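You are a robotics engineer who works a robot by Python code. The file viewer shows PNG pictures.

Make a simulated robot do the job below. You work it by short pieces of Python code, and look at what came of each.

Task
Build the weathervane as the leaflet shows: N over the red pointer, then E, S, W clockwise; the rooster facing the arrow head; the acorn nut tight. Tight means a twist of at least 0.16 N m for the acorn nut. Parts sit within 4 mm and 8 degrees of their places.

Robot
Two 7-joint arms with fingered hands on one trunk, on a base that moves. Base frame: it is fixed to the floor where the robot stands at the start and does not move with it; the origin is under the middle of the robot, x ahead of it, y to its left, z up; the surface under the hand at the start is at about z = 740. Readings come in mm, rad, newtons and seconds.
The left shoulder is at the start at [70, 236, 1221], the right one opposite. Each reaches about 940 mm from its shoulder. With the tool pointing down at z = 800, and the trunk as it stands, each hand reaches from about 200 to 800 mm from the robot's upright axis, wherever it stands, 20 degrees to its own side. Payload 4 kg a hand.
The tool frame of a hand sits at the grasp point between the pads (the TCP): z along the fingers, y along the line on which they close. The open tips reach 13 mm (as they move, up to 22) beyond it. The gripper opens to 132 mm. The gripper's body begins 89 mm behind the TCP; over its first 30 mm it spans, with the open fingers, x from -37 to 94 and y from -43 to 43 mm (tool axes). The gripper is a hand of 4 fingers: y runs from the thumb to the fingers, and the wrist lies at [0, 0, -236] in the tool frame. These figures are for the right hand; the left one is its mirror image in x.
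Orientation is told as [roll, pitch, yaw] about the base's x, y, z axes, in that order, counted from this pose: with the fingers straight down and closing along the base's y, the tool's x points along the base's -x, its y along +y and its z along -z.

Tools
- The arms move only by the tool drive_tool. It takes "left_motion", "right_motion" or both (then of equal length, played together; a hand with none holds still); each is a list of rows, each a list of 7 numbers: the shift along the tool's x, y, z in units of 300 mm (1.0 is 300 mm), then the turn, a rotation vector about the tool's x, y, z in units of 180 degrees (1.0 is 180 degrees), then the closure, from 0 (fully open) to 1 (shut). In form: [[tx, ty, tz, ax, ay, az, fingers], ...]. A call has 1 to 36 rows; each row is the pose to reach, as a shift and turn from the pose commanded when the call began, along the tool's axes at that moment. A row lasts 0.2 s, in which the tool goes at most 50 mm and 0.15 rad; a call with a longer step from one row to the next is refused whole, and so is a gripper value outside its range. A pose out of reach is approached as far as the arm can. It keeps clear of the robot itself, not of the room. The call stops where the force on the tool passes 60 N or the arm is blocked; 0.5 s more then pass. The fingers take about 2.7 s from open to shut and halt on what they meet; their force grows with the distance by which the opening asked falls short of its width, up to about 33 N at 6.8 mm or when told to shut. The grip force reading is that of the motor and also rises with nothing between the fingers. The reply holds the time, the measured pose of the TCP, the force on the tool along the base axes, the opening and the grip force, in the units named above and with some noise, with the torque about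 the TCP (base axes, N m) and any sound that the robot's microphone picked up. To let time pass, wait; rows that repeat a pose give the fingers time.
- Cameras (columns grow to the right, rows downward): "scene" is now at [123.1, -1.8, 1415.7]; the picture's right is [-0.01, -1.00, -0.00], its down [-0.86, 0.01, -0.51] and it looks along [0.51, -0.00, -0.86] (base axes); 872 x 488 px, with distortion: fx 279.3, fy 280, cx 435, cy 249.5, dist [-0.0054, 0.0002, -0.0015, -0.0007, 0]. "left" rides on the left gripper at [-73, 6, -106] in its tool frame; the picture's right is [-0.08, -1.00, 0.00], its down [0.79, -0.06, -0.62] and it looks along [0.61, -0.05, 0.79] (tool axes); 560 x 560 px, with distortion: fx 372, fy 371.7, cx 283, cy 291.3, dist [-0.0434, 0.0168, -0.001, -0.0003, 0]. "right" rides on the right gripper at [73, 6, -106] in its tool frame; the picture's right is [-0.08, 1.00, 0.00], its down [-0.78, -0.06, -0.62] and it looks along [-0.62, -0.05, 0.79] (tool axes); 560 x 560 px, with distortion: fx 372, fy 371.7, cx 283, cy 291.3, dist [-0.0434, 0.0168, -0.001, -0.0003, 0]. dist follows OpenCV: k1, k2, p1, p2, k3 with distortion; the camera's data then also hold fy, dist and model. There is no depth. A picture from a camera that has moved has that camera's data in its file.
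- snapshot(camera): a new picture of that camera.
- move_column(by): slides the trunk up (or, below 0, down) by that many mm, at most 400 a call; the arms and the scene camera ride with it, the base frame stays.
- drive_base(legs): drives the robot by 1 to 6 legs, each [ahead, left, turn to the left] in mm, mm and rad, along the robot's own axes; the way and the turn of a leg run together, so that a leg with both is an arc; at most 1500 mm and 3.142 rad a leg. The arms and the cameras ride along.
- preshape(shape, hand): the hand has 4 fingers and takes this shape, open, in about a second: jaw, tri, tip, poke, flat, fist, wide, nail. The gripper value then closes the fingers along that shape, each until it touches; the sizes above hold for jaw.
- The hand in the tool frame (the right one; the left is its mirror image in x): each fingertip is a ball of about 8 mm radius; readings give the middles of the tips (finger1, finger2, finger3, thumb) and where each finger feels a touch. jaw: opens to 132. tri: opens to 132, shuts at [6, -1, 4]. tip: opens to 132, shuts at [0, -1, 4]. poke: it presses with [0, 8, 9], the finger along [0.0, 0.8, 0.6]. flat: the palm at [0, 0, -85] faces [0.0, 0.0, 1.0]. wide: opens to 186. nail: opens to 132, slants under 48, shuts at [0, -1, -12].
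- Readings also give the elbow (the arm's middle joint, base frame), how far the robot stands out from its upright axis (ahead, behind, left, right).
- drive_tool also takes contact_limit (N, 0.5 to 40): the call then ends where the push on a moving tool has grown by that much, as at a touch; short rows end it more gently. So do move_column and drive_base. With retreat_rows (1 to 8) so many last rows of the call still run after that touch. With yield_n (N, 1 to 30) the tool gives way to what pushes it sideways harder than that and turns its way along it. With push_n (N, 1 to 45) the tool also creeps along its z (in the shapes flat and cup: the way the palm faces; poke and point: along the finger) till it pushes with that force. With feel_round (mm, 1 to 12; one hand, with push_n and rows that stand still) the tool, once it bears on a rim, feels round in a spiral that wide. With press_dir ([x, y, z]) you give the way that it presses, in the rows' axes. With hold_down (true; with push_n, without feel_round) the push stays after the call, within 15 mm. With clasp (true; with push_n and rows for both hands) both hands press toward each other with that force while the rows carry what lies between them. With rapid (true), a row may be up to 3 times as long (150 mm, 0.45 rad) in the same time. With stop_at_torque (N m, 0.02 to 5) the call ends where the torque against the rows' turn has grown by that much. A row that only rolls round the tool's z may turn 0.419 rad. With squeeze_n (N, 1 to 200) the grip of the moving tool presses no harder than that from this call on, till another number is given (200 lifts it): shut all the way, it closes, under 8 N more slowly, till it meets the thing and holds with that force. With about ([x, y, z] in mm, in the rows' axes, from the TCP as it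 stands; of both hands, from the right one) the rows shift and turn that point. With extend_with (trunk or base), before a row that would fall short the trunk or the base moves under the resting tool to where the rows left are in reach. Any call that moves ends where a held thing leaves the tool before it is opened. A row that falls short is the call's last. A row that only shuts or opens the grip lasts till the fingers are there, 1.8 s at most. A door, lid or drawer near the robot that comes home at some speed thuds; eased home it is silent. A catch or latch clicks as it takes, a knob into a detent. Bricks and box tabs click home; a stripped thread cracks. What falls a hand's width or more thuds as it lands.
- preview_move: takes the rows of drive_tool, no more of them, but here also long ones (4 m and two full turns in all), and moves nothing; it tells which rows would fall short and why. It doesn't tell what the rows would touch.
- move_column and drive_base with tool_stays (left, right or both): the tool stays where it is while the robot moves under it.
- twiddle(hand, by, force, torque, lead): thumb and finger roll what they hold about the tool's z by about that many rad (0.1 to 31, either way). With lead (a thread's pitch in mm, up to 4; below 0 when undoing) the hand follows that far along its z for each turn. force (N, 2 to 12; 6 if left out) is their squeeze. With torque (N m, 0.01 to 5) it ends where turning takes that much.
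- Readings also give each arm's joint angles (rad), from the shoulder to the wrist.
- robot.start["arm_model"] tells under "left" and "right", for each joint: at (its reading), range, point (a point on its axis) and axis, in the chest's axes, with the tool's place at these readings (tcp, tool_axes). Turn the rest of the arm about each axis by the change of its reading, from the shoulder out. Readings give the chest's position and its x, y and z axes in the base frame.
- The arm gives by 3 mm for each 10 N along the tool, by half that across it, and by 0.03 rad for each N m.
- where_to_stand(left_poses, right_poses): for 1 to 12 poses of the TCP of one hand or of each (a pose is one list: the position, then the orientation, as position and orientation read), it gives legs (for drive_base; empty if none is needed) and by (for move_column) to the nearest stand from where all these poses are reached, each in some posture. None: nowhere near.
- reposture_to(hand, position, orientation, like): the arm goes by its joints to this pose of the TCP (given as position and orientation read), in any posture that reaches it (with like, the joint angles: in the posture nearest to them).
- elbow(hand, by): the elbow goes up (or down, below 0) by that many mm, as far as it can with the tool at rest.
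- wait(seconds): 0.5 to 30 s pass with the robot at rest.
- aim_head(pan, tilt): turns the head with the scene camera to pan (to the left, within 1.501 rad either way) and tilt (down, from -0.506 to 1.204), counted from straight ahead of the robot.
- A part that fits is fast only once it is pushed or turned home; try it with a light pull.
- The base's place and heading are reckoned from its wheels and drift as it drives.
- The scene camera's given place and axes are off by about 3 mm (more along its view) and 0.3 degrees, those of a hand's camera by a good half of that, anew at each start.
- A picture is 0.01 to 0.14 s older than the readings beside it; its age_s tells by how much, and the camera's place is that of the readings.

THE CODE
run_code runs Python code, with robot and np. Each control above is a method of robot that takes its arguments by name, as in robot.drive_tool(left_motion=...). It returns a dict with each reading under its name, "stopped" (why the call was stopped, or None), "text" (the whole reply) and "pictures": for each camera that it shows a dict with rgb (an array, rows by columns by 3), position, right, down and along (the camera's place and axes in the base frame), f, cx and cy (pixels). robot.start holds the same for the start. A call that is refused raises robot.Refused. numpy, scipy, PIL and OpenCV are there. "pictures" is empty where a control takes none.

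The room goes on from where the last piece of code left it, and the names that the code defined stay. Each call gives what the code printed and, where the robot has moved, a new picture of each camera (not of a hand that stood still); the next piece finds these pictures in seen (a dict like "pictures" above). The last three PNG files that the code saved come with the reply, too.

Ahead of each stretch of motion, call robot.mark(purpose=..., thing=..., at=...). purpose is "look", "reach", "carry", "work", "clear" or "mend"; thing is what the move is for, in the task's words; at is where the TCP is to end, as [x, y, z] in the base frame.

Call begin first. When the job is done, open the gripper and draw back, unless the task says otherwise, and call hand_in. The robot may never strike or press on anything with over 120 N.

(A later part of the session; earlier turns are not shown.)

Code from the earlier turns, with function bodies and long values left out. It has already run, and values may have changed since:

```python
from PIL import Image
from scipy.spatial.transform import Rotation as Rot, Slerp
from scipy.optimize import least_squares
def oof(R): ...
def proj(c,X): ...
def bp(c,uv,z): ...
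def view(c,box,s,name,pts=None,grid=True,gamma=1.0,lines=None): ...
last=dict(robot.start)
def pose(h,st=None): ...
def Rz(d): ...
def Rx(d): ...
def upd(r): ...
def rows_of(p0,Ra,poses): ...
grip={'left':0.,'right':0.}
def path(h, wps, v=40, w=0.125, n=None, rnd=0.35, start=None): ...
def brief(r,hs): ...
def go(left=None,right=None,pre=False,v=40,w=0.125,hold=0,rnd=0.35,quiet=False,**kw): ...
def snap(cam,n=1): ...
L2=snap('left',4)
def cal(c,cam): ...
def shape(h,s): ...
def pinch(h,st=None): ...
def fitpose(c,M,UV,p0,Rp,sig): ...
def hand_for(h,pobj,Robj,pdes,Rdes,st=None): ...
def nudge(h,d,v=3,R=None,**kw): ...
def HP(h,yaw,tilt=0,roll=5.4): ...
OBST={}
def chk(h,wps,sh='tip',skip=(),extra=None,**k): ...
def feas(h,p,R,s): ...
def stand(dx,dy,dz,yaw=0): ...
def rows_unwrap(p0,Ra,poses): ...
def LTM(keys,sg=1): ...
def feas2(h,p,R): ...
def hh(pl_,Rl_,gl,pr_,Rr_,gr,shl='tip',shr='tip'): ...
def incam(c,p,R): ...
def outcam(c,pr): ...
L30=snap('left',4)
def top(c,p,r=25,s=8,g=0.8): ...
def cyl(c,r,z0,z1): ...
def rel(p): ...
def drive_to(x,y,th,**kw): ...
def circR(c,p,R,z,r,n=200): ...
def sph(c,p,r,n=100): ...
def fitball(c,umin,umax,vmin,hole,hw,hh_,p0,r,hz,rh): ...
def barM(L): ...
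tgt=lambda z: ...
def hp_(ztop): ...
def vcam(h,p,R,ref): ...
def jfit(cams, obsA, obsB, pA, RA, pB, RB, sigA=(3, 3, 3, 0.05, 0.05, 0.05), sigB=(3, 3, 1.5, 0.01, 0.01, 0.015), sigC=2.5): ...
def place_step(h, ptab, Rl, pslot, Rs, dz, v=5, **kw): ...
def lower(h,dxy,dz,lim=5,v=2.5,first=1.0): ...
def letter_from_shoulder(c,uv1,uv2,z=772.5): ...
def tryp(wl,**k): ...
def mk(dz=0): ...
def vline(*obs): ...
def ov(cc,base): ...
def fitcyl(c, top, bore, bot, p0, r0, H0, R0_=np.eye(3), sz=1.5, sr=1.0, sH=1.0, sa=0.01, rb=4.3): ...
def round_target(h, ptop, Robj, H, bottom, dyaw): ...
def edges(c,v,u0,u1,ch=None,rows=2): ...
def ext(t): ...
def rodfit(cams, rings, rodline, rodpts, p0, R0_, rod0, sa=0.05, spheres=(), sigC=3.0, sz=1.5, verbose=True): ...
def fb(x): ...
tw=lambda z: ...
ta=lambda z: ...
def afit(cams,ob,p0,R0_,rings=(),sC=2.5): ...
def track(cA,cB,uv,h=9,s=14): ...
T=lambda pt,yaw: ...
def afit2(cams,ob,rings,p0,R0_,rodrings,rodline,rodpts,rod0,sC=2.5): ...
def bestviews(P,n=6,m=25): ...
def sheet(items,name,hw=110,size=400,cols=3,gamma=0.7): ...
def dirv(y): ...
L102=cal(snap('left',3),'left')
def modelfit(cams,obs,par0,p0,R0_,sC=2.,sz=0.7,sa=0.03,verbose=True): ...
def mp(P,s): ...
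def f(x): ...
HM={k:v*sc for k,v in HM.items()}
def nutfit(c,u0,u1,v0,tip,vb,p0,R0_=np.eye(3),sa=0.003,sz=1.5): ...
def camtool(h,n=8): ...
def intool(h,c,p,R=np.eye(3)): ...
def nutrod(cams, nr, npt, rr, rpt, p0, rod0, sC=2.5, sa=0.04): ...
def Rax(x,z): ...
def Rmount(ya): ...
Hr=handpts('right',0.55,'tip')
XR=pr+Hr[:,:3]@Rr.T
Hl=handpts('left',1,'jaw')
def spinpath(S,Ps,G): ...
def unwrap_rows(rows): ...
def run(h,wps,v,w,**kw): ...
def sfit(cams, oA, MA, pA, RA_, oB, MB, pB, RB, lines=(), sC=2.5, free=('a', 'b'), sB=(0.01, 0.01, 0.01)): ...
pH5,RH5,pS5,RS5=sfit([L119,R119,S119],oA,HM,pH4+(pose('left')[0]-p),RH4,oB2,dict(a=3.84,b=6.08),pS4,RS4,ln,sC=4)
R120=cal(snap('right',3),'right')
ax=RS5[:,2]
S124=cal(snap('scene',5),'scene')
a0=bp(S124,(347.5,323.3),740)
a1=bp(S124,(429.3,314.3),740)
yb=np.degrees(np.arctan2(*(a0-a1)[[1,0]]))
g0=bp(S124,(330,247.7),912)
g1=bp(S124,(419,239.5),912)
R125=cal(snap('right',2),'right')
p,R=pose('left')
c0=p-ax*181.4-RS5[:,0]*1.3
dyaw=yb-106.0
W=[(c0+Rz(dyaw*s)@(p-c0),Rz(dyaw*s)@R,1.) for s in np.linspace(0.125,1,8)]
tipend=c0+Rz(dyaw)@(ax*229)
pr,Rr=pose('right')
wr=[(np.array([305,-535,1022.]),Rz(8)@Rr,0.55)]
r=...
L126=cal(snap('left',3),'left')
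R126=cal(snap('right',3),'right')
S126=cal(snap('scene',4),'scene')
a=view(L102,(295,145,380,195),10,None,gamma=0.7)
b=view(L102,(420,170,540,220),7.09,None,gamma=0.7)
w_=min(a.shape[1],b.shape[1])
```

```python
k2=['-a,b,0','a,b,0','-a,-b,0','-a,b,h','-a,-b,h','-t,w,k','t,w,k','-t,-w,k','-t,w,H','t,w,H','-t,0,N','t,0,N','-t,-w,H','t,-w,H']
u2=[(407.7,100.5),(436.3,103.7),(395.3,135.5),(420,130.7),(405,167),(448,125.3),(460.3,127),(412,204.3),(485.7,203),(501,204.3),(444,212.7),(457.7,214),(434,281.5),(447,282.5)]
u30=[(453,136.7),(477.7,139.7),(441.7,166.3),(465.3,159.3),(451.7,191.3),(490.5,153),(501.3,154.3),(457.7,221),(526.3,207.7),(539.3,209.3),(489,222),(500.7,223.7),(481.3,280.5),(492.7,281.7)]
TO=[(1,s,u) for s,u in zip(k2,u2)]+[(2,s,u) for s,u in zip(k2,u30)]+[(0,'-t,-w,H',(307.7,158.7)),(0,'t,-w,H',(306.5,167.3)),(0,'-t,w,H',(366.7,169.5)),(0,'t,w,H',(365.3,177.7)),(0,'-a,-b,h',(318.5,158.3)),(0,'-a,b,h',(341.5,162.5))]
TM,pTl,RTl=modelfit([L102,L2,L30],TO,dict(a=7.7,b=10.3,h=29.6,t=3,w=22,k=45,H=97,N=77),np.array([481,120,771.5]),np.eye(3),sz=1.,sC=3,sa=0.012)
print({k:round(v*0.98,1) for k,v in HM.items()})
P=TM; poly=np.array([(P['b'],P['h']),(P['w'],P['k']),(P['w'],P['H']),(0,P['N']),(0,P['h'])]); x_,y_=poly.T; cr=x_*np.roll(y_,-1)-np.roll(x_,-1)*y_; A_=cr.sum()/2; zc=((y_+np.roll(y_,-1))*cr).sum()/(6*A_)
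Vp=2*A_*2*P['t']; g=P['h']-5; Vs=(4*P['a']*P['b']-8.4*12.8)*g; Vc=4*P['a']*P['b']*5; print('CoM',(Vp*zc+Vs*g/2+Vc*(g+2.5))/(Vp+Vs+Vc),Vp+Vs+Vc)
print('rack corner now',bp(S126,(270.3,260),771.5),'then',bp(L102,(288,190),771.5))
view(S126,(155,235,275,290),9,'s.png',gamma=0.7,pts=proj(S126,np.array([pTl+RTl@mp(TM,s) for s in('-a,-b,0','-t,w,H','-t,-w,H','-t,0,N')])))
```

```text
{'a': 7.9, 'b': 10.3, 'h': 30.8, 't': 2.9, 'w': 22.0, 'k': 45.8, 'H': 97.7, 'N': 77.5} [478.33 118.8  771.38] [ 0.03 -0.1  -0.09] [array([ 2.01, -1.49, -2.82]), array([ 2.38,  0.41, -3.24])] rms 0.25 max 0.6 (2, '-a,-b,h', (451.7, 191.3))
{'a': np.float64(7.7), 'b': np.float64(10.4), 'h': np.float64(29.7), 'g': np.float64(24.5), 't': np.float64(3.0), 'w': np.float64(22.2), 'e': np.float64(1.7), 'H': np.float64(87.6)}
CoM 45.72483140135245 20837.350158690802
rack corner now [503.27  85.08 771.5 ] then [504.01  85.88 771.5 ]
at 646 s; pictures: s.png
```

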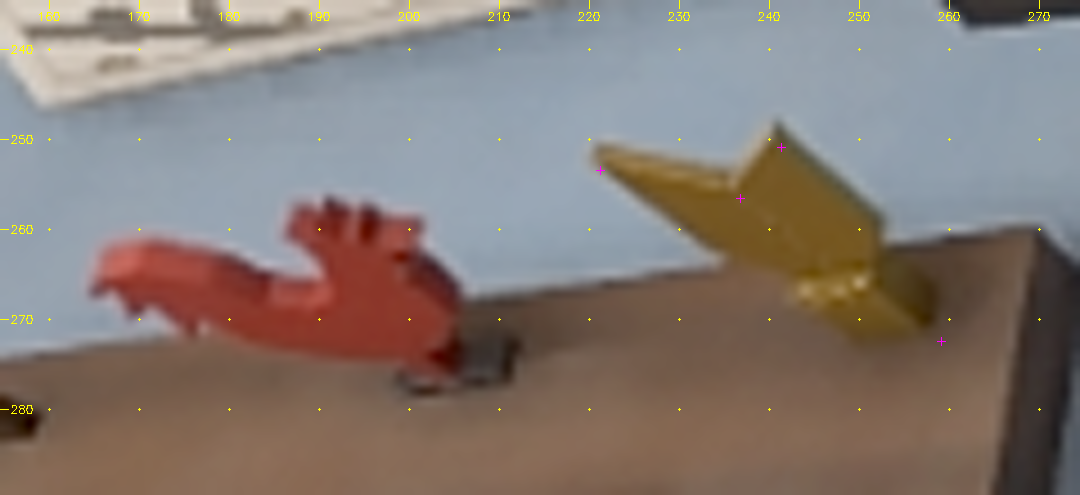

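```python
robot.mark(purpose='clear',thing='arrow head',at=[410,-398,1078])
shape('left','tip')
hub=np.array([408,-215,1005.]); YA=87.5
OBST['arrow']=np.array([[*(hub+dirv(YA)*x),8] for x in np.arange(-165,190,10)]+[[*(hub+[0,0,9]+dirv(YA)*87),22],[*hub[:2],1022,14]]+[[*(hub-dirv(YA)*x+[0,0,4+z]),6] for x,zz in((175,18),(190,12),(205,7),(225,0)) for z in(-zz,0,zz)])
OBST['nut'][:,:2]=hub[:2]
p,R=pose('left'); Rt=HP('left',90,0,2.6)
W1=[(p+[6,0,62],Rz(6)@R,0.1),(np.array([520,-300,1125.]),HP('left',-45,0,2.6),0.4),(np.array([535,-100,1115.]),HP('left',15,0,2.6),0.55),(np.array([495,90,985.]),HP('left',80,0,2.6),0.55),(np.array([480,119,893.]),Rt,0.55)]
chk('left',W1,'tip',skip=('leafL','leafN','leafF','leafR'))
rows=unwrap_rows(rows_of(*pose('left'),path('left',W1,36,0.14))); print(len(rows),robot.preview_move(left_motion=rows)['text'].split('\n')[0][:250])
S127=cal(snap('scene',4),'scene'); print(track(S126,S127,(262,234),8),track(S126,S127,(448,213),6))
```

```text
[[-23.2, 93.1, -5.4], [-0.4, 69.1, 7.2], [23.4, 98.0, -8.5], [0.0, -68.6, 7.1]] 131.8
clear {}
27 every row is in reach
(array([-2.7 , -0.07]), np.float32(0.96208763)) (array([0.03, 0.65]), np.float32(0.8988941))
at 647 s; pictures: scene, left
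```

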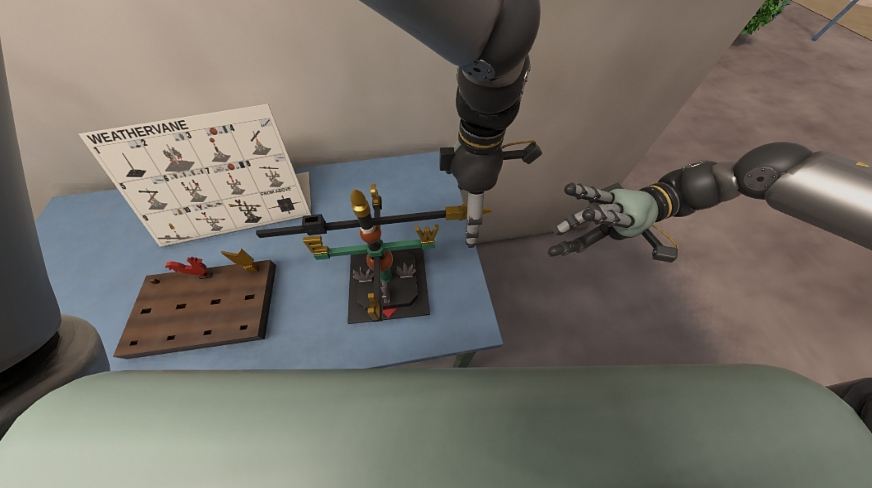

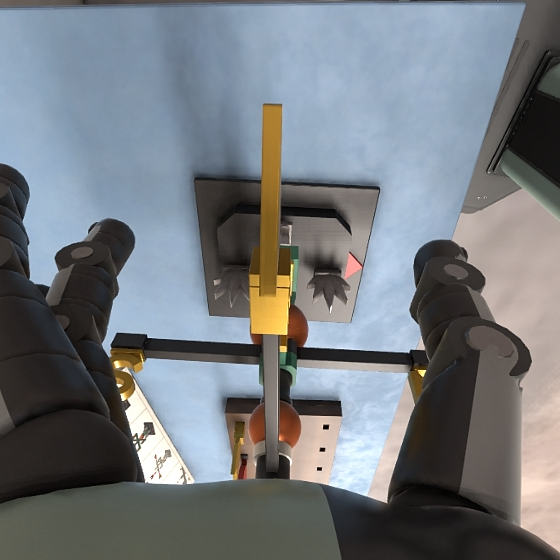

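```python
L127=cal(snap('left',3),'left'); R127=cal(snap('right',3),'right')
a=view(L127,(235,235,315,485),4,None,gamma=0.8); b=view(L126,(235,235,315,485),4,None,gamma=0.8); Image.fromarray(np.hstack([a,b])).save('a.png')
a=view(S127,(345,185,505,240),7,None,gamma=0.6); b=view(S126,(345,185,505,240),7,None,gamma=0.6); Image.fromarray(np.vstack([a,b])).save('s.png')
a=view(R127,(275,175,395,345),5,None,gamma=0.6); b=view(R126,(275,175,395,345),5,None,gamma=0.6); Image.fromarray(np.hstack([a,b])).save('r.png')
```

```text
at 647 s; pictures: a.png, s.png, r.png
```

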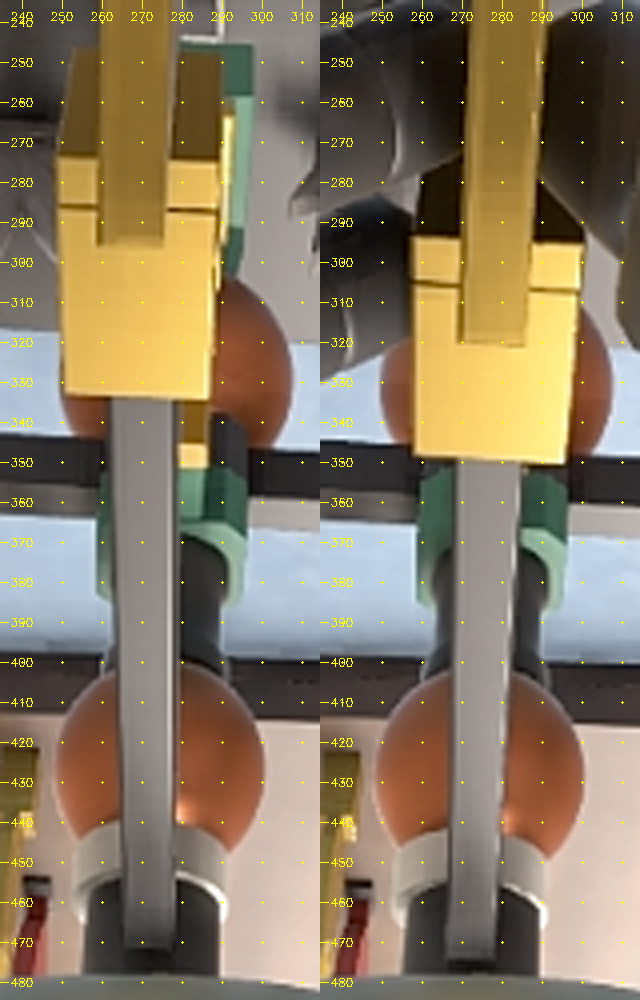

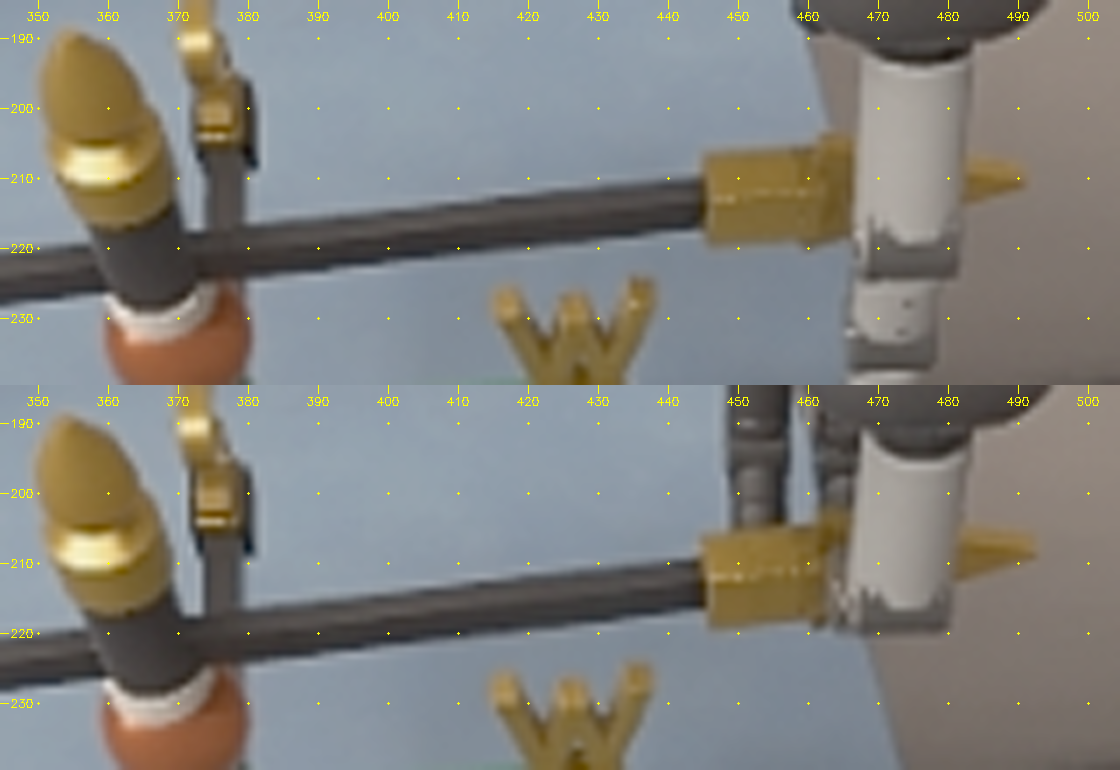

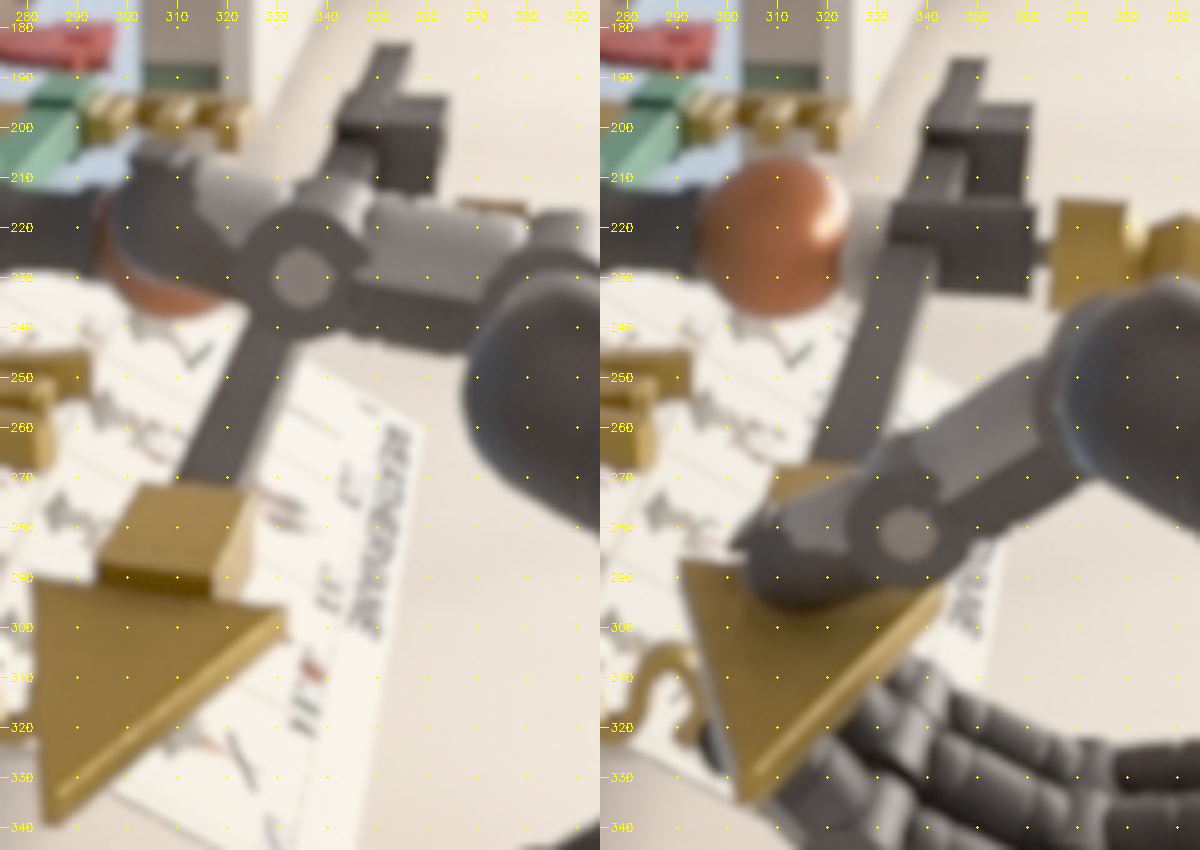

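```python
robot.mark(purpose='reach',thing='arrow tail',at=[480,119.5,821])
r=run('left',W1,36,0.14)
L128=cal(snap('left',3),'left'); S128=cal(snap('scene',4),'scene')
view(L128,(230,120,340,330),5,'a.png',gamma=0.7,pts=proj(L128,np.array([pTl+RTl@mp(TM,s) for s in('-a,b,0','a,b,0','-t,w,H','t,w,H','-t,-w,H','t,-w,H')])))
```

```text
left p [482.4 119.  886.7] o [ 2.46  0.52 89.9 ] F [0.8, -0.4, -0.4] T [0.0, 0.0, -0.02] w 59.6 g 0.0 q [ 2.15  1.21 -2.39  1.8  -1.29  0.16 -0.91]
  | left joints allow a turn about the tool's z of: [2.094, -3.84]
  | stops so far: 1
at 652 s; pictures: scene, left, a.png
```

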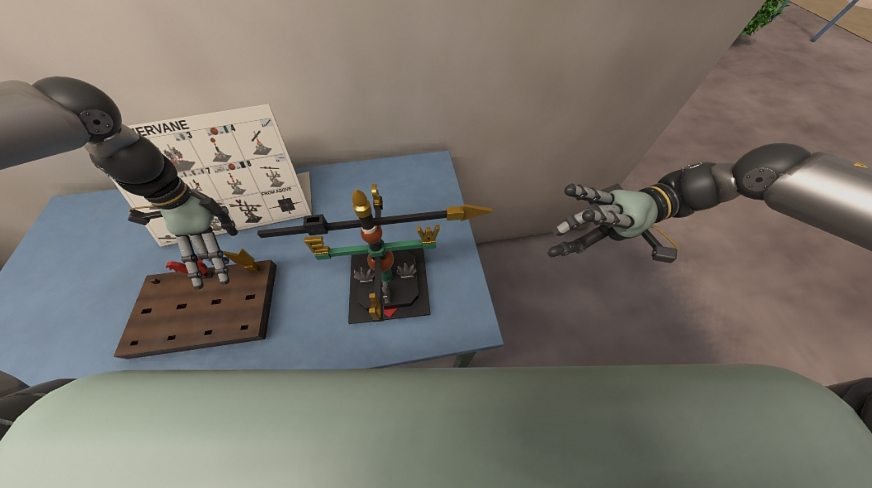

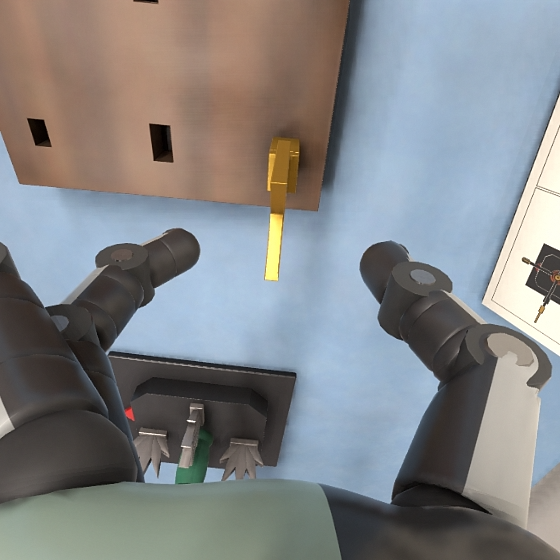

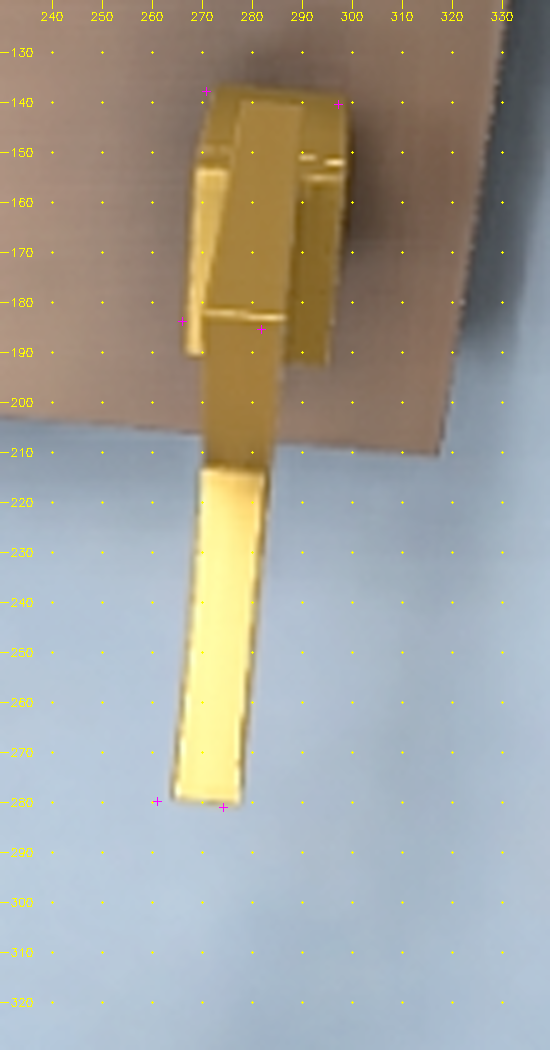

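```python
oT=[('-a,b,0',(272.3,136.3)),('a,b,0',(298.7,138.7)),('-a,b,h',(268.7,153)),('a,b,h',(298.7,155)),('-a,-b,h',(266.7,190)),('a,-b,h',(295,192.7)),('-t,w,H',(270.5,181.7)),('t,w,H',(286.7,183.3)),('-t,0,N',(269.7,212.8)),('t,0,N',(282.7,214)),('-t,-w,H',(264.3,279.3)),('t,-w,H',(277.7,280.5)),('-t,w,k',(277.3,139.5)),('t,w,k',(289.7,140.3))]
pT1,RT1,x,res=fitpose(L128,[mp(TM,s) for s,_ in oT],[u for _,u in oT],pTl,np.eye(3),(4,4,2,.02,.02,.03)); print(pT1,np.degrees(x[3:]),np.abs(res).max())
for tl in(0,-10,-20):
    print(tl,feas('left',pT1+[0,0,50],HP('left',90,tl,2.6),last),feas('left',hub+dirv(88)*215,HP('left',88,90+tl,2.6),last),feas('left',hub+dirv(88)*255,HP('left',88,90+tl,2.6),last))
print(last['left_fingertips'])
```

```text
[479.17 120.35 772.86] [ 0.06  0.29 -0.11] 0.9678755931300884
0 0.20(j5) 0.62(j6) 0.51(j6)
-10 0.16(j5) 0.73(j4) 0.63(j6)
-20 0.13(j5) 0.67(j4) 0.76(j6)
[[-22.5, 103.5, -11.8], [0.4, 37.0, 4.9], [23.4, 98.0, -8.5], [-0.4, -40.0, 3.5]]
at 652 s; pictures: none, as the robot has not moved
```

```python
Rt=HP('left',90,0,5.4); pt=pT1+[0,0,46]-Rt@np.array([0,-1.2,4.2]); print(pt)
r=go(left=[(pt+[0,0,25],Rt,0.62),(pt,Rt,0.72)],v=14)
L129=cal(snap('left',3),'left'); view(L129,(200,170,370,440),3.8,'a.png',gamma=0.7); print(pinch('left'))
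```

```text
[478.37 120.35 823.16]
left p [478.3 119.5 825.6] o [ 5.61  0.   89.73] F [0.0, -0.3, 0.3] T [-0.01, -0.01, -0.02] w 36.4 g 0.0 q [ 1.91  1.17 -2.29  1.7  -1.22  0.13 -0.93]
  | left joints allow a turn about the tool's z of: [2.094, -4.014]
  | stops so far: 1
[479.41 119.79 821.57]
at 655 s; pictures: scene, left, a.png
```

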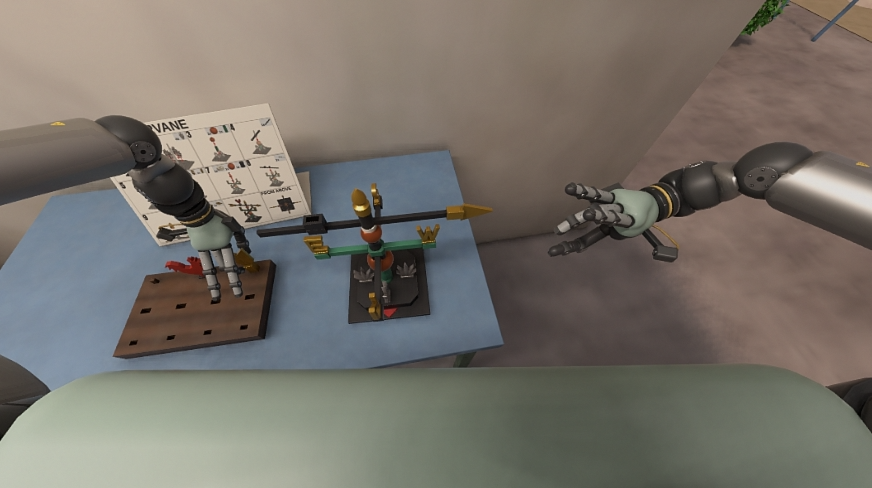

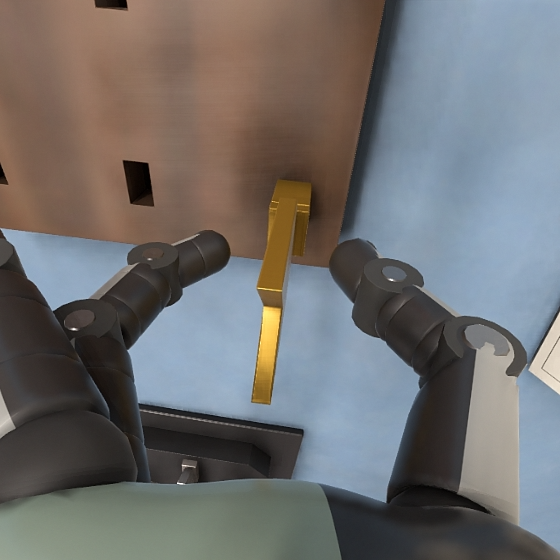

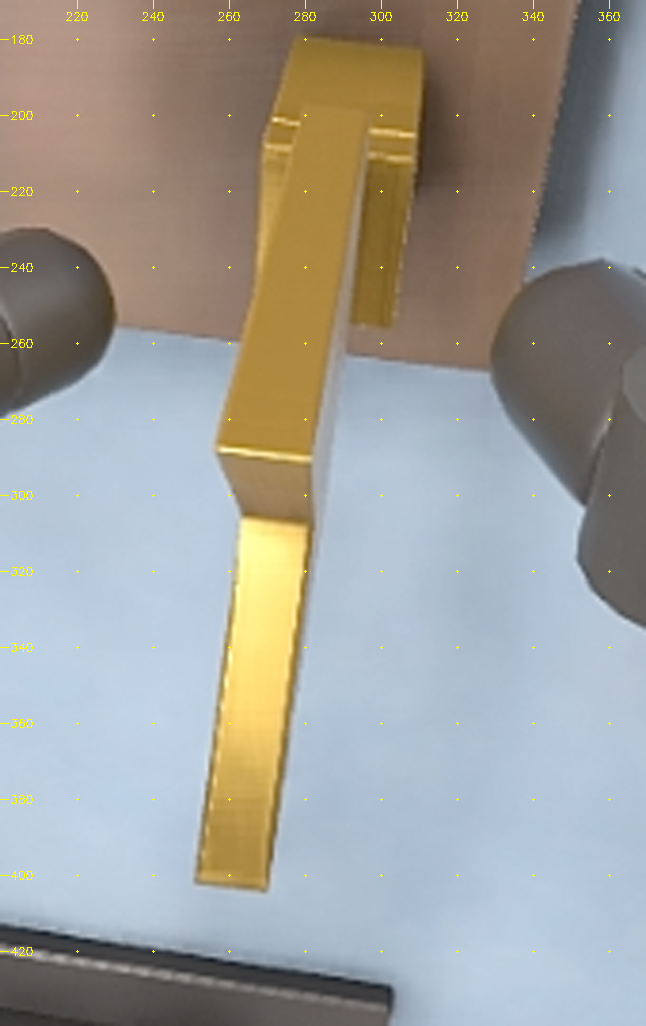

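```python
oT=[('-a,b,0',(277.5,179.5)),('a,b,0',(311,182.5)),('-a,b,h',(269,207.8)),('a,b,h',(309.3,211.5)),('a,-b,h',(303,256)),('-t,w,H',(256.5,287.8)),('t,w,H',(282,290.2)),('-t,0,N',(262.7,306)),('t,0,N',(280.7,307.5)),('-t,-w,H',(250.7,402.3)),('t,-w,H',(270.3,404)),('-t,w,k',(279.7,197.3)),('t,w,k',(296.3,198.7))]
pT2,RT2,x,res=fitpose(L129,[mp(TM,s) for s,_ in oT],[u for _,u in oT],pT1,np.eye(3),(4,4,3,.02,.02,.03)); print(pT2,np.degrees(x[3:]),np.abs(res).max())
p,R=pose('left'); pc=p+R@np.array([0,-1.2,4.2]); d=RT2.T@(pc-pT2); print('pinch in part',d)
dd=np.array([-d[0],-d[1],45.7-d[2]]); print(dd)
```

```text
[479.84 121.15 772.51] [ 0.02  0.18 -0.31] 1.5523906940202323
pinch in part [-0.9  -1.64 48.79]
[ 0.9   1.64 -3.09]
at 655 s; pictures: none, as the robot has not moved
```

```python
p1=p+dd
rows=rows_of(p,R,[(p+dd*0.6,R,0.76),(p1,R,0.8),(p1,R,1.),(p1,R,1.),(p1,R,1.)])
r=upd(robot.drive_tool(left_motion=rows,squeeze_n=15)); grip['left']=1.; brief(r,['left']); print(r['left_fingertips'])
L130=cal(snap('left',3),'left')
if r['left_grip_force']>10:
    robot.mark(purpose='carry',thing='arrow tail',at=[417,35,1008])
    r=nudge('left',[0,0,32],v=5,contact_limit=8); print(r['left_fingertips'])
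L131=cal(snap('left',3),'left')
Image.fromarray(np.hstack([view(c,(225,170,335,440),3.8,None,gamma=0.7) for c in(L130,L131)])).save('a.png')
```

```text
left p [480.  120.6 822.6] o [ 5.61  0.   89.73] F [0.0, -0.3, -0.2] T [0.03, -0.01, 0.0] w 2.6 g 15.1 q [ 1.9   1.17 -2.29  1.7  -1.21  0.13 -0.94]
  | left_touch: [-, [-0.2, 2.5, 3.9], -, [-0.4, -4.3, 3.5]]
  | left joints allow a turn about the tool's z of: [2.094, -4.014]
  | stops so far: 1
[[-22.5, 87.9, -0.5], [-0.2, 6.7, 5.1], [22.7, 85.0, 0.7], [-0.4, -10.3, 2.6]]
left p [479.9 122.2 854.8] o [ 5.56  0.   89.73] F [-0.5, -0.2, -0.5] T [0.03, 0.0, 0.02] w 2.6 g 15.0 q [ 1.96  1.19 -2.27  1.72 -1.3   0.15 -0.94]
  | left_touch: [-, [0.0, 2.1, 3.9], -, [-0.2, -4.3, 4.1]]
  | left joints allow a turn about the tool's z of: [2.094, -3.84]
  | stops so far: 1
[[-21.7, 77.8, 4.1], [-0.2, 6.7, 5.1], [23.1, 86.2, -0.1], [-0.4, -10.3, 2.6]]
at 660 s; pictures: scene, left, a.png
```

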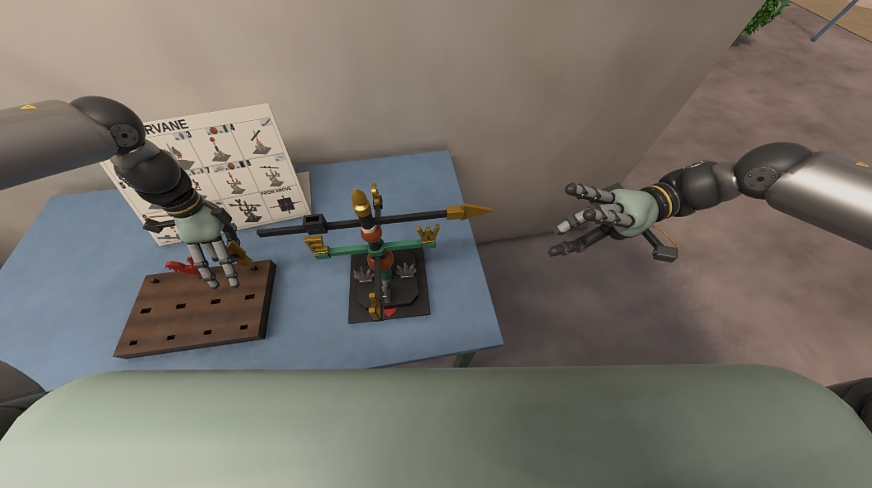

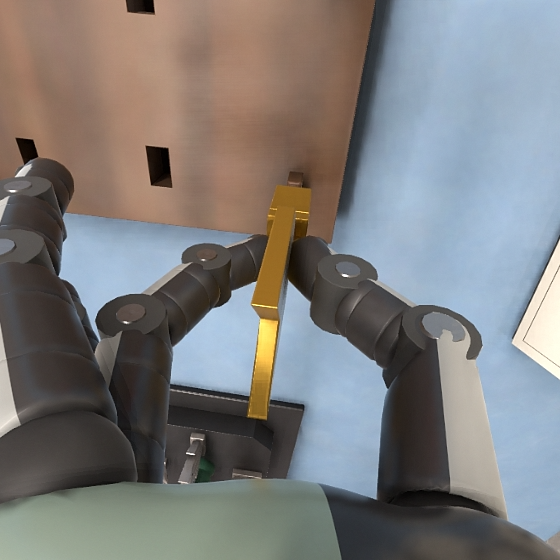

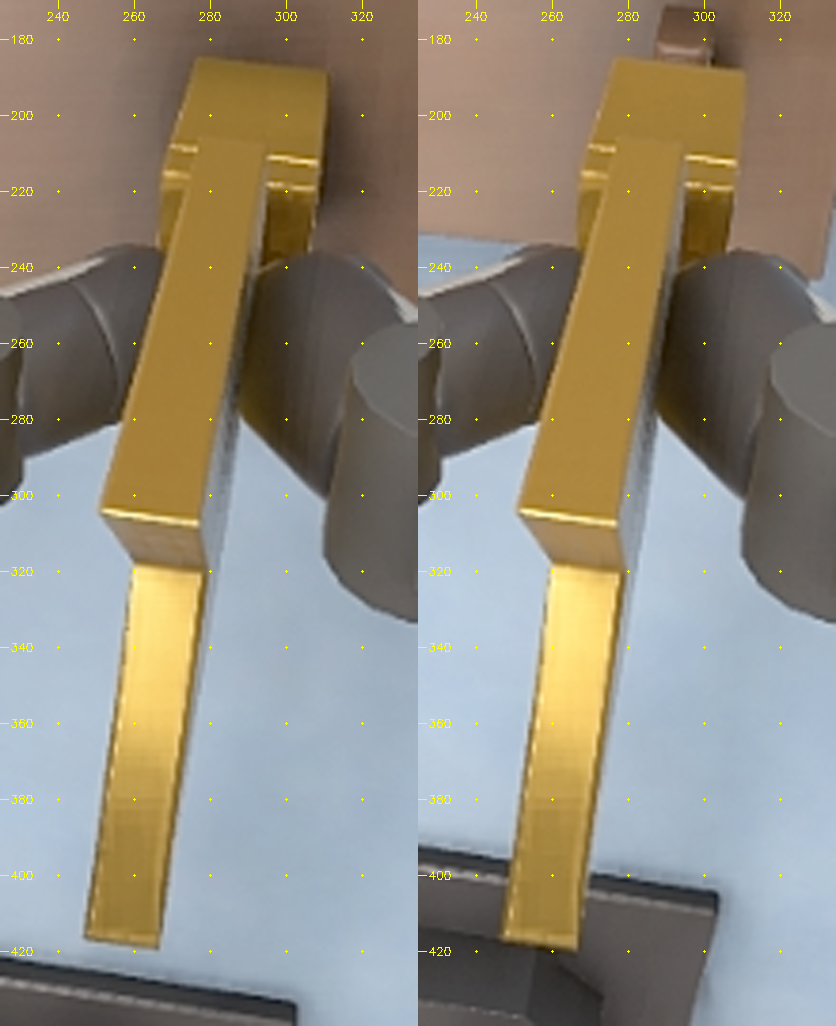

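```python
oT=[('-a,b,0',(276.7,185)),('a,b,0',(310.7,188.3)),('-a,b,h',(267.5,215)),('a,b,h',(308.3,219)),('-t,w,H',(251.3,304)),('t,w,H',(277.3,307.3)),('-t,0,N',(259.7,318)),('t,0,N',(278.3,319.5)),('-t,-w,H',(246.3,417.5)),('t,-w,H',(266.7,420)),('-t,w,k',(277.3,205.5)),('t,w,k',(294.7,207))]
pT3,RT3,x,res=fitpose(L131,[mp(TM,s) for s,_ in oT],[u for _,u in oT],pT2+[0,0,32],np.eye(3),(4,4,3,.03,.03,.03)); print(pT3,np.degrees(x[3:]),np.round(res,1).tolist())
R131=cal(snap('right',4),'right'); S131=cal(snap('scene',5),'scene')
a=view(R131,(325,170,385,230),9,None,gamma=0.6); b=view(S131,(245,205,335,265),9,None,gamma=0.6); Image.fromarray(np.hstack([a,b])).save('a.png')
```

```text
[480.61 122.58 806.22] [ 0.06 -0.23 -0.37] [[-0.5, -0.5], [0.4, 0.4], [-0.6, -0.0], [-0.5, 1.0], [-0.4, 0.1], [-0.2, 0.2], [0.4, -0.7], [1.1, 0.3], [0.3, -0.2], [-0.5, 0.1], [0.2, -0.6], [0.3, 0.0]]
at 660 s; pictures: a.png
```

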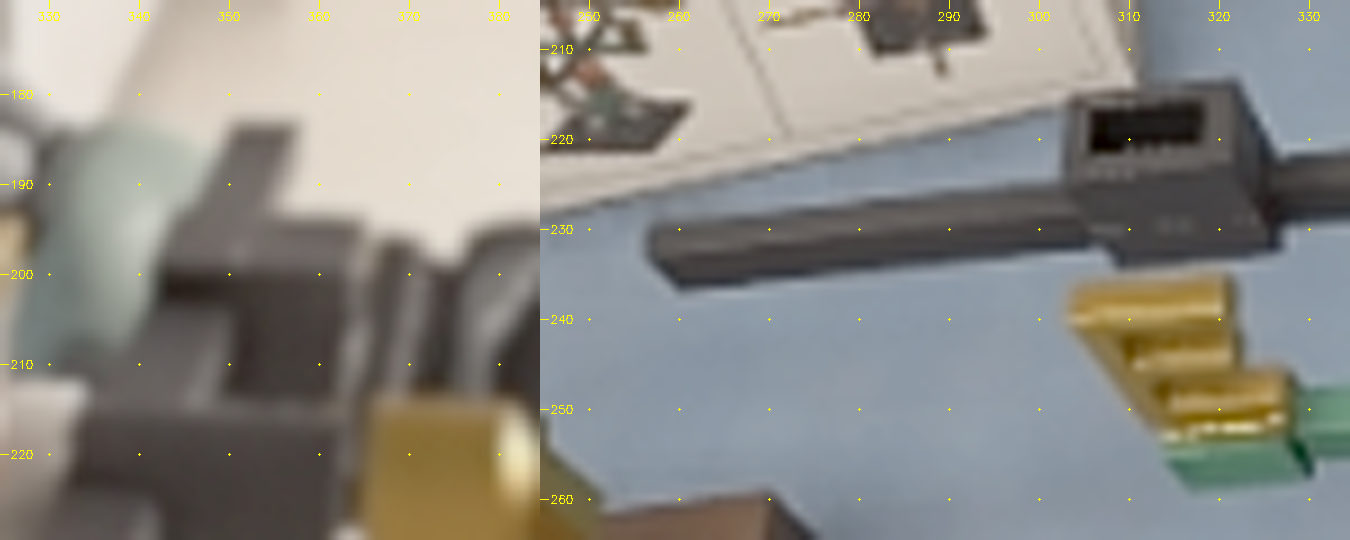

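```python
SM=dict(a=3.8,b=6.0)
RB=Rmount(88.7)@Rz(180)
def endfit(cams,obs,p0,RB):
    s=least_squares(lambda x:np.r_[np.concatenate([(proj(cams[i],x+RB@mp(SM,s_))[0]-uv)/0.4 for i,s_,uv in obs]),(x-p0)/6],p0); print(s.x,np.round(s.fun[:-3]*0.4,1)); return s.x
pE=endfit([R131,S131],[(0,'-a,b,0',(350,183.5)),(0,'-a,-b,0',(357.5,183)),(1,'a,-b,0',(256.4,229.5)),(1,'-a,-b,0',(256.4,232.7)),(1,'-a,b,0',(260,237.2))],hub+dirv(88.7)*189,RB)
s0=bp(S131,(257,229.5),pE[2]+6); s1=bp(S131,(444,209.7),1007); print(s0,s1,np.degrees(np.arctan2(*(s0-s1)[[1,0]])))
ya=np.degrees(np.arctan2(*(s0-s1)[[1,0]])); RB=Rmount(ya)@Rz(180)@Rx(1.2); print('rise',np.degrees(RB[2,2]))
pT,RT=hand_for('left',pT3,RT3,pE+RB[:,2]*16,RB); print(pT,np.degrees(oof(RT)))
p,R=pose('left'); sl=Slerp([0,1],Rot.from_matrix(np.array([R,RT])))
W=[(p+[-3,0,45],sl(0.05).as_matrix(),1.),(np.array([445,95,975.]),sl(0.55).as_matrix(),1.),(pT+[2,25,0],sl(0.97).as_matrix(),1.),(pT,RT,1.)]
TX=np.array([[0,0,38,13],[0,0,22,13],[0,0,0,22],[0,0,-25,24]],float)
chk('left',W,'tip',skip=('tail',),extra=TX); tryp(W+[(pT-RB[:,2]*45,RT,1.)],v=22,w=0.09)
```

```text
[ 409.58  -22.73 1006.62] [ 0.2 -0.   0.2  0.7  0.5  0.3 -0.3  0.6 -0.2 -0.1]
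[ 413.91  -22.89 1012.62] [ 411.02 -354.29 1007.  ] 89.50047932422326
rise 1.1999122721072115
[ 409.63   41.84 1008.3 ] [10.65 88.86 94.36]
clear {'arrow': (15, 44)}
every row is in reach
at 660 s; pictures: scene
```

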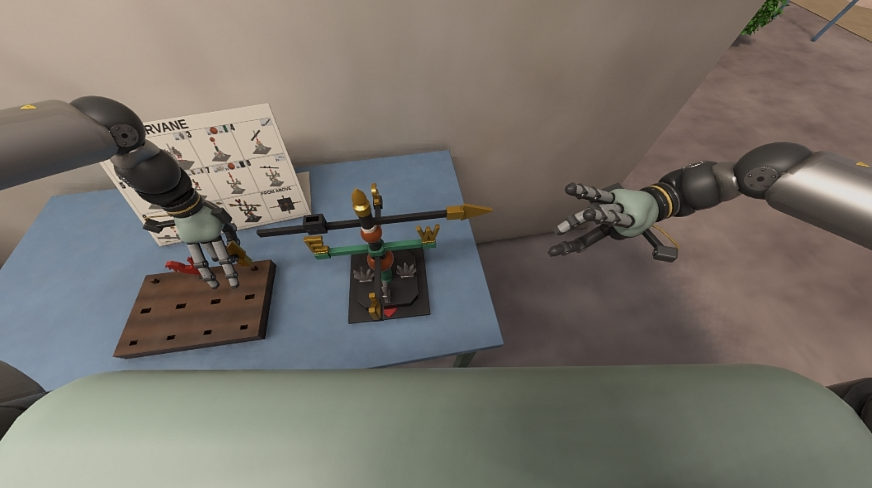

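```python
r=run('left',W,20,0.085); print(last['left_fingertips'])
L132=cal(snap('left',3),'left'); R132=cal(snap('right',4),'right'); S132=cal(snap('scene',5),'scene')
a=view(L132,(235,110,335,270),6,None,gamma=0.7); b=view(L132,(225,270,325,430),6,None,gamma=0.7); Image.fromarray(np.hstack([a,b])).save('a.png')
view(R132,(325,150,385,215),13,'b.png',gamma=0.6); view(S132,(205,210,285,260),12,'c.png',gamma=0.6)
```

```text
left p [ 408.8   39.4 1008.4] o [11.17 88.69 94.82] F [0.0, -0.3, -1.1] T [-0.03, 0.01, 0.01] w 2.7 g 14.6 q [ 1.61  1.61 -2.09  1.62 -0.46  1.51 -0.93]
  | left_touch: [-, [-0.4, 2.3, 3.5], -, [-0.1, -3.3, 4.6]]
  | left joints allow a turn about the tool's z of: [2.618, -4.014]
  | stops so far: 1
[[-23.4, 76.8, 4.1], [-0.2, 6.7, 5.1], [23.4, 86.9, -0.7], [-0.4, -10.3, 2.6]]
at 665 s; pictures: scene, left, a.png, b.png, c.png
```

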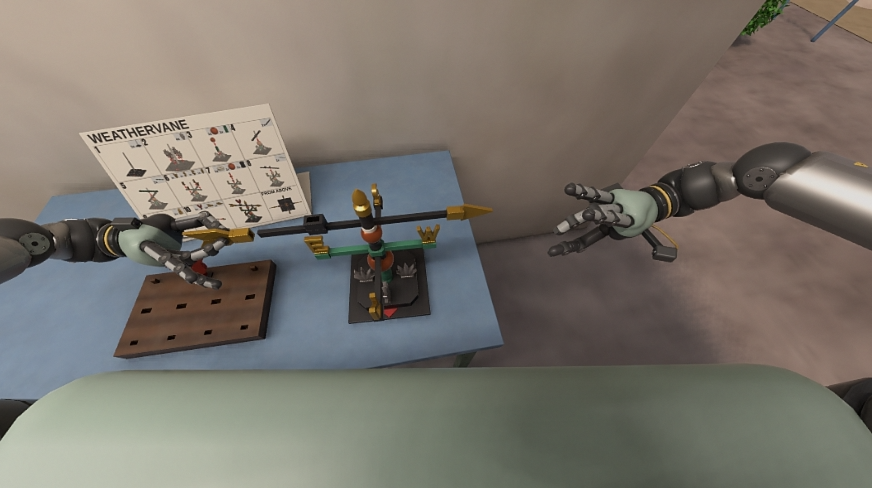

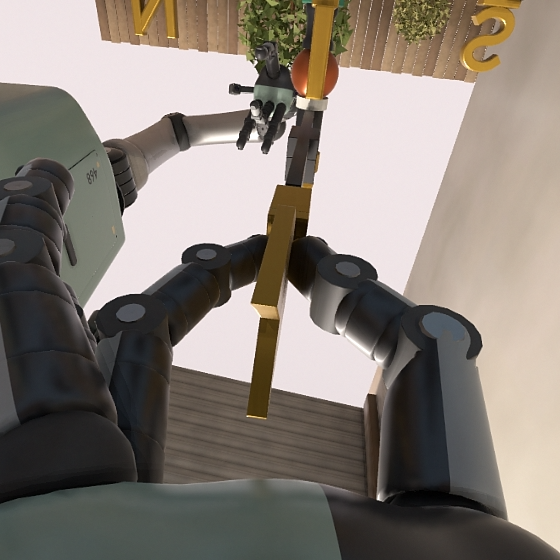

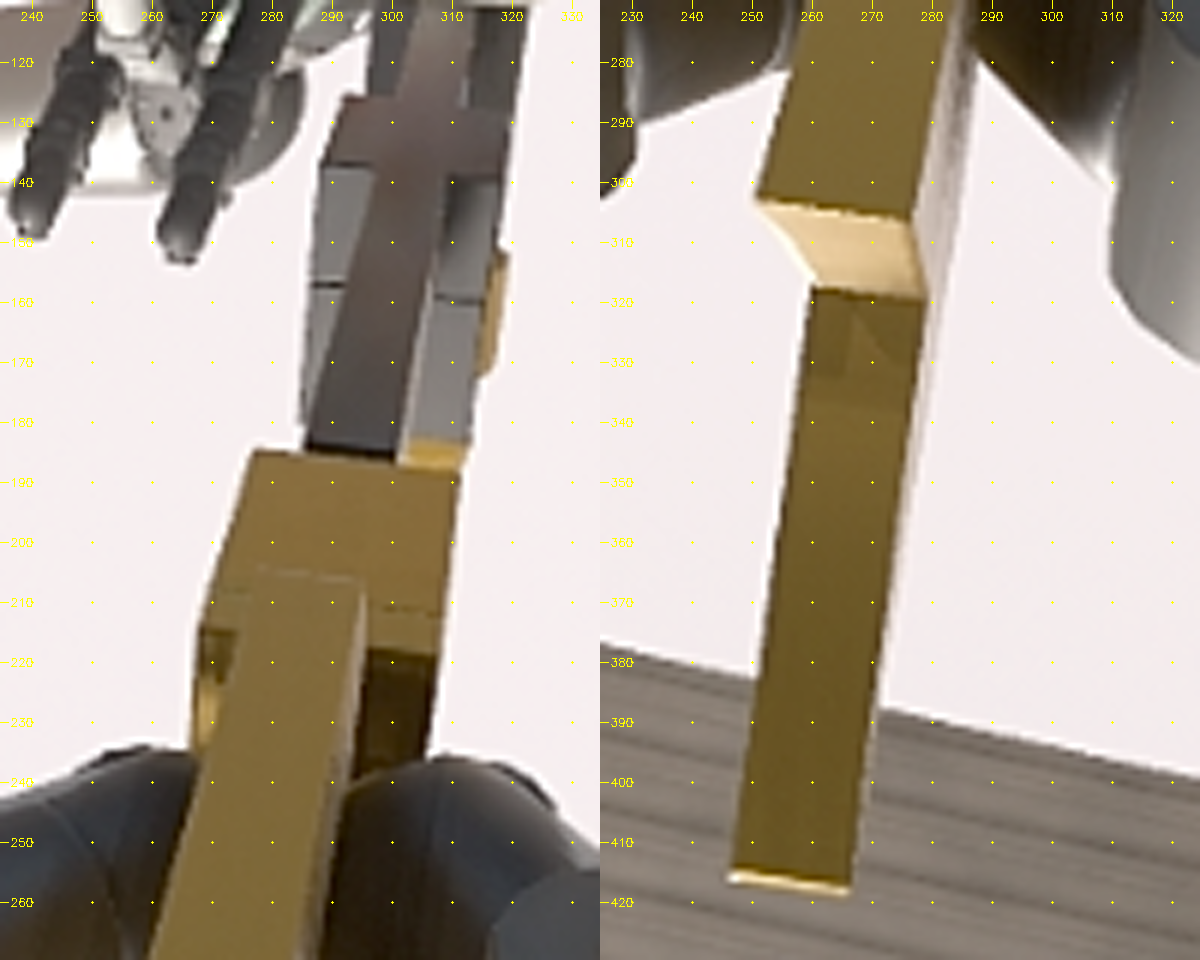

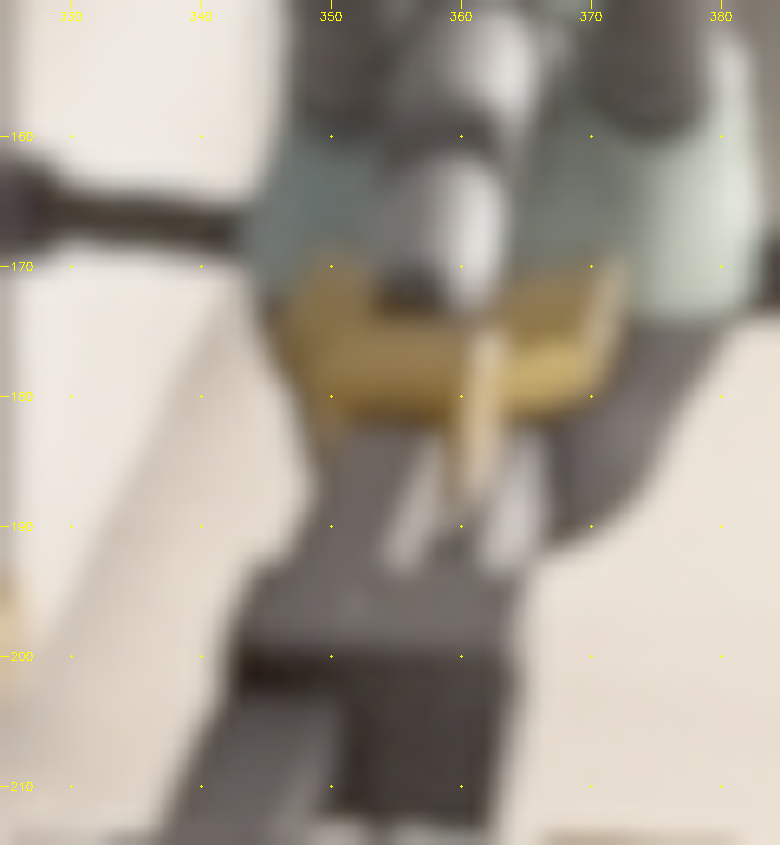

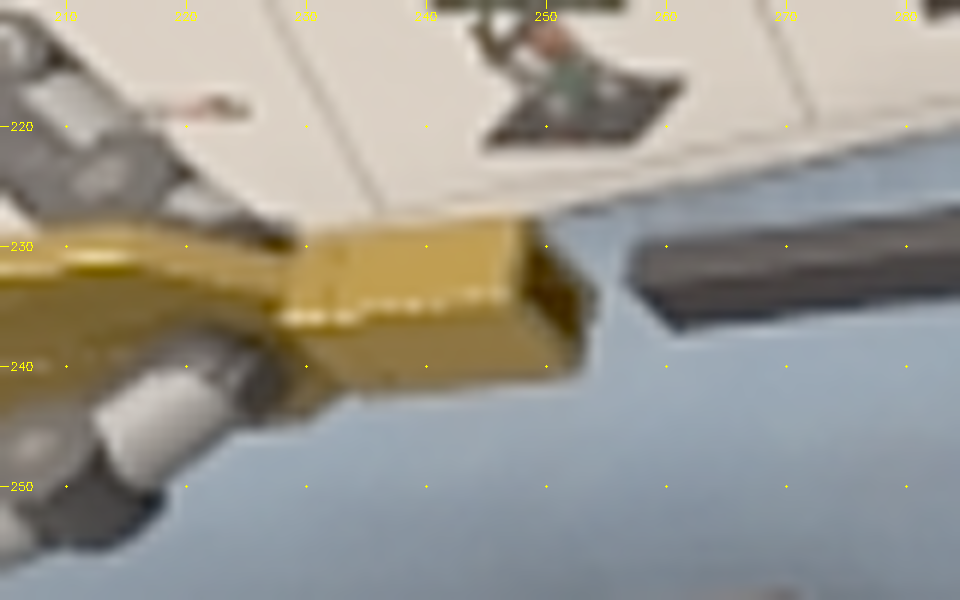

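```python
oTL=[(0,s,u) for s,u in[('-a,b,0',(276.7,184.5)),('a,b,0',(311.2,187.7)),('-a,b,h',(267.7,214.3)),('a,b,h',(308.3,218.2)),('-t,w,H',(250.7,302.5)),('t,w,H',(276.7,306)),('-t,0,N',(259.5,317.3)),('t,0,N',(278.5,319)),('-t,-w,H',(246,416.5)),('t,-w,H',(266.3,419)),('-t,w,k',(277.3,204.7)),('t,w,k',(294.7,206.2))]]
oA=oTL+[(1,'a,-b,0',(248,227.4)),(1,'-a,-b,0',(246.9,234)),(1,'-a,b,0',(253,240.8)),(1,'a,b,0',(254.3,234)),(1,'-a,-b,h',(228,236)),(2,'-a,-b,0',(360.8,179.3))]
dR=track(R131,R132,(345,222),10)[0]; print(dR)
oB=[(0,'-a,b,0',(285.7,183)),(0,'a,b,0',(301,184.3)),(1,'a,-b,0',(257.3,229.7)),(1,'-a,-b,0',(256.8,232.7)),(1,'-a,b,0',(261,237.4)),(2,'-a,b,0',np.array((350,183.5))+dR),(2,'-a,-b,0',np.array((357,183))+dR)]
ln=[(0,'0,b,10','0,b,-190',u,v) for u,v in((302.7,140),(296.1,170),(307.8,115))]
pT4,RT4,pE4,RE4=sfit([L132,S132,R132],oA,TM,pE+RB[:,2]*14,RB,oB,SM,pE,RB,ln,sC=3,sB=(.008,.02,.01))
```

```text
[ 1.04 -0.38]
res [-0.2, -0.5, 0.2, 0.5, -0.7, -0.0, -0.4, 1.1, -0.4, 0.3, -0.2, 0.2, 0.5, -0.9, 0.8, -0.1, 0.4, -0.1, -0.3, 0.2, 0.2, -0.6, 0.3, 0.0, 0.3, -0.3, -0.3, 0.5, -0.1, 0.1, 0.2, -0.3, -0.2, 0.3, 0.3, -0.2, -0.0, -0.2, -0.1, 0.3, 0.3, -0.1, 0.1, 0.4, -0.4, -0.4, -0.6, -0.3, 0.2, 0.5, -0.1, 0.1, 0.1]
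scale 0.992 {'a': 3.73, 'b': 6.26} shift [array([ 2.34, -0.28,  0.84]), array([0.42, 0.43, 1.77])]
B [ 408.05  -22.27 1005.31] az 89.4 A in B [ 1.02  0.92 15.04] sd [0.18 0.44 0.67] rot [ 0.42 -0.19  0.02]
at 665 s; pictures: none, as the robot has not moved
```

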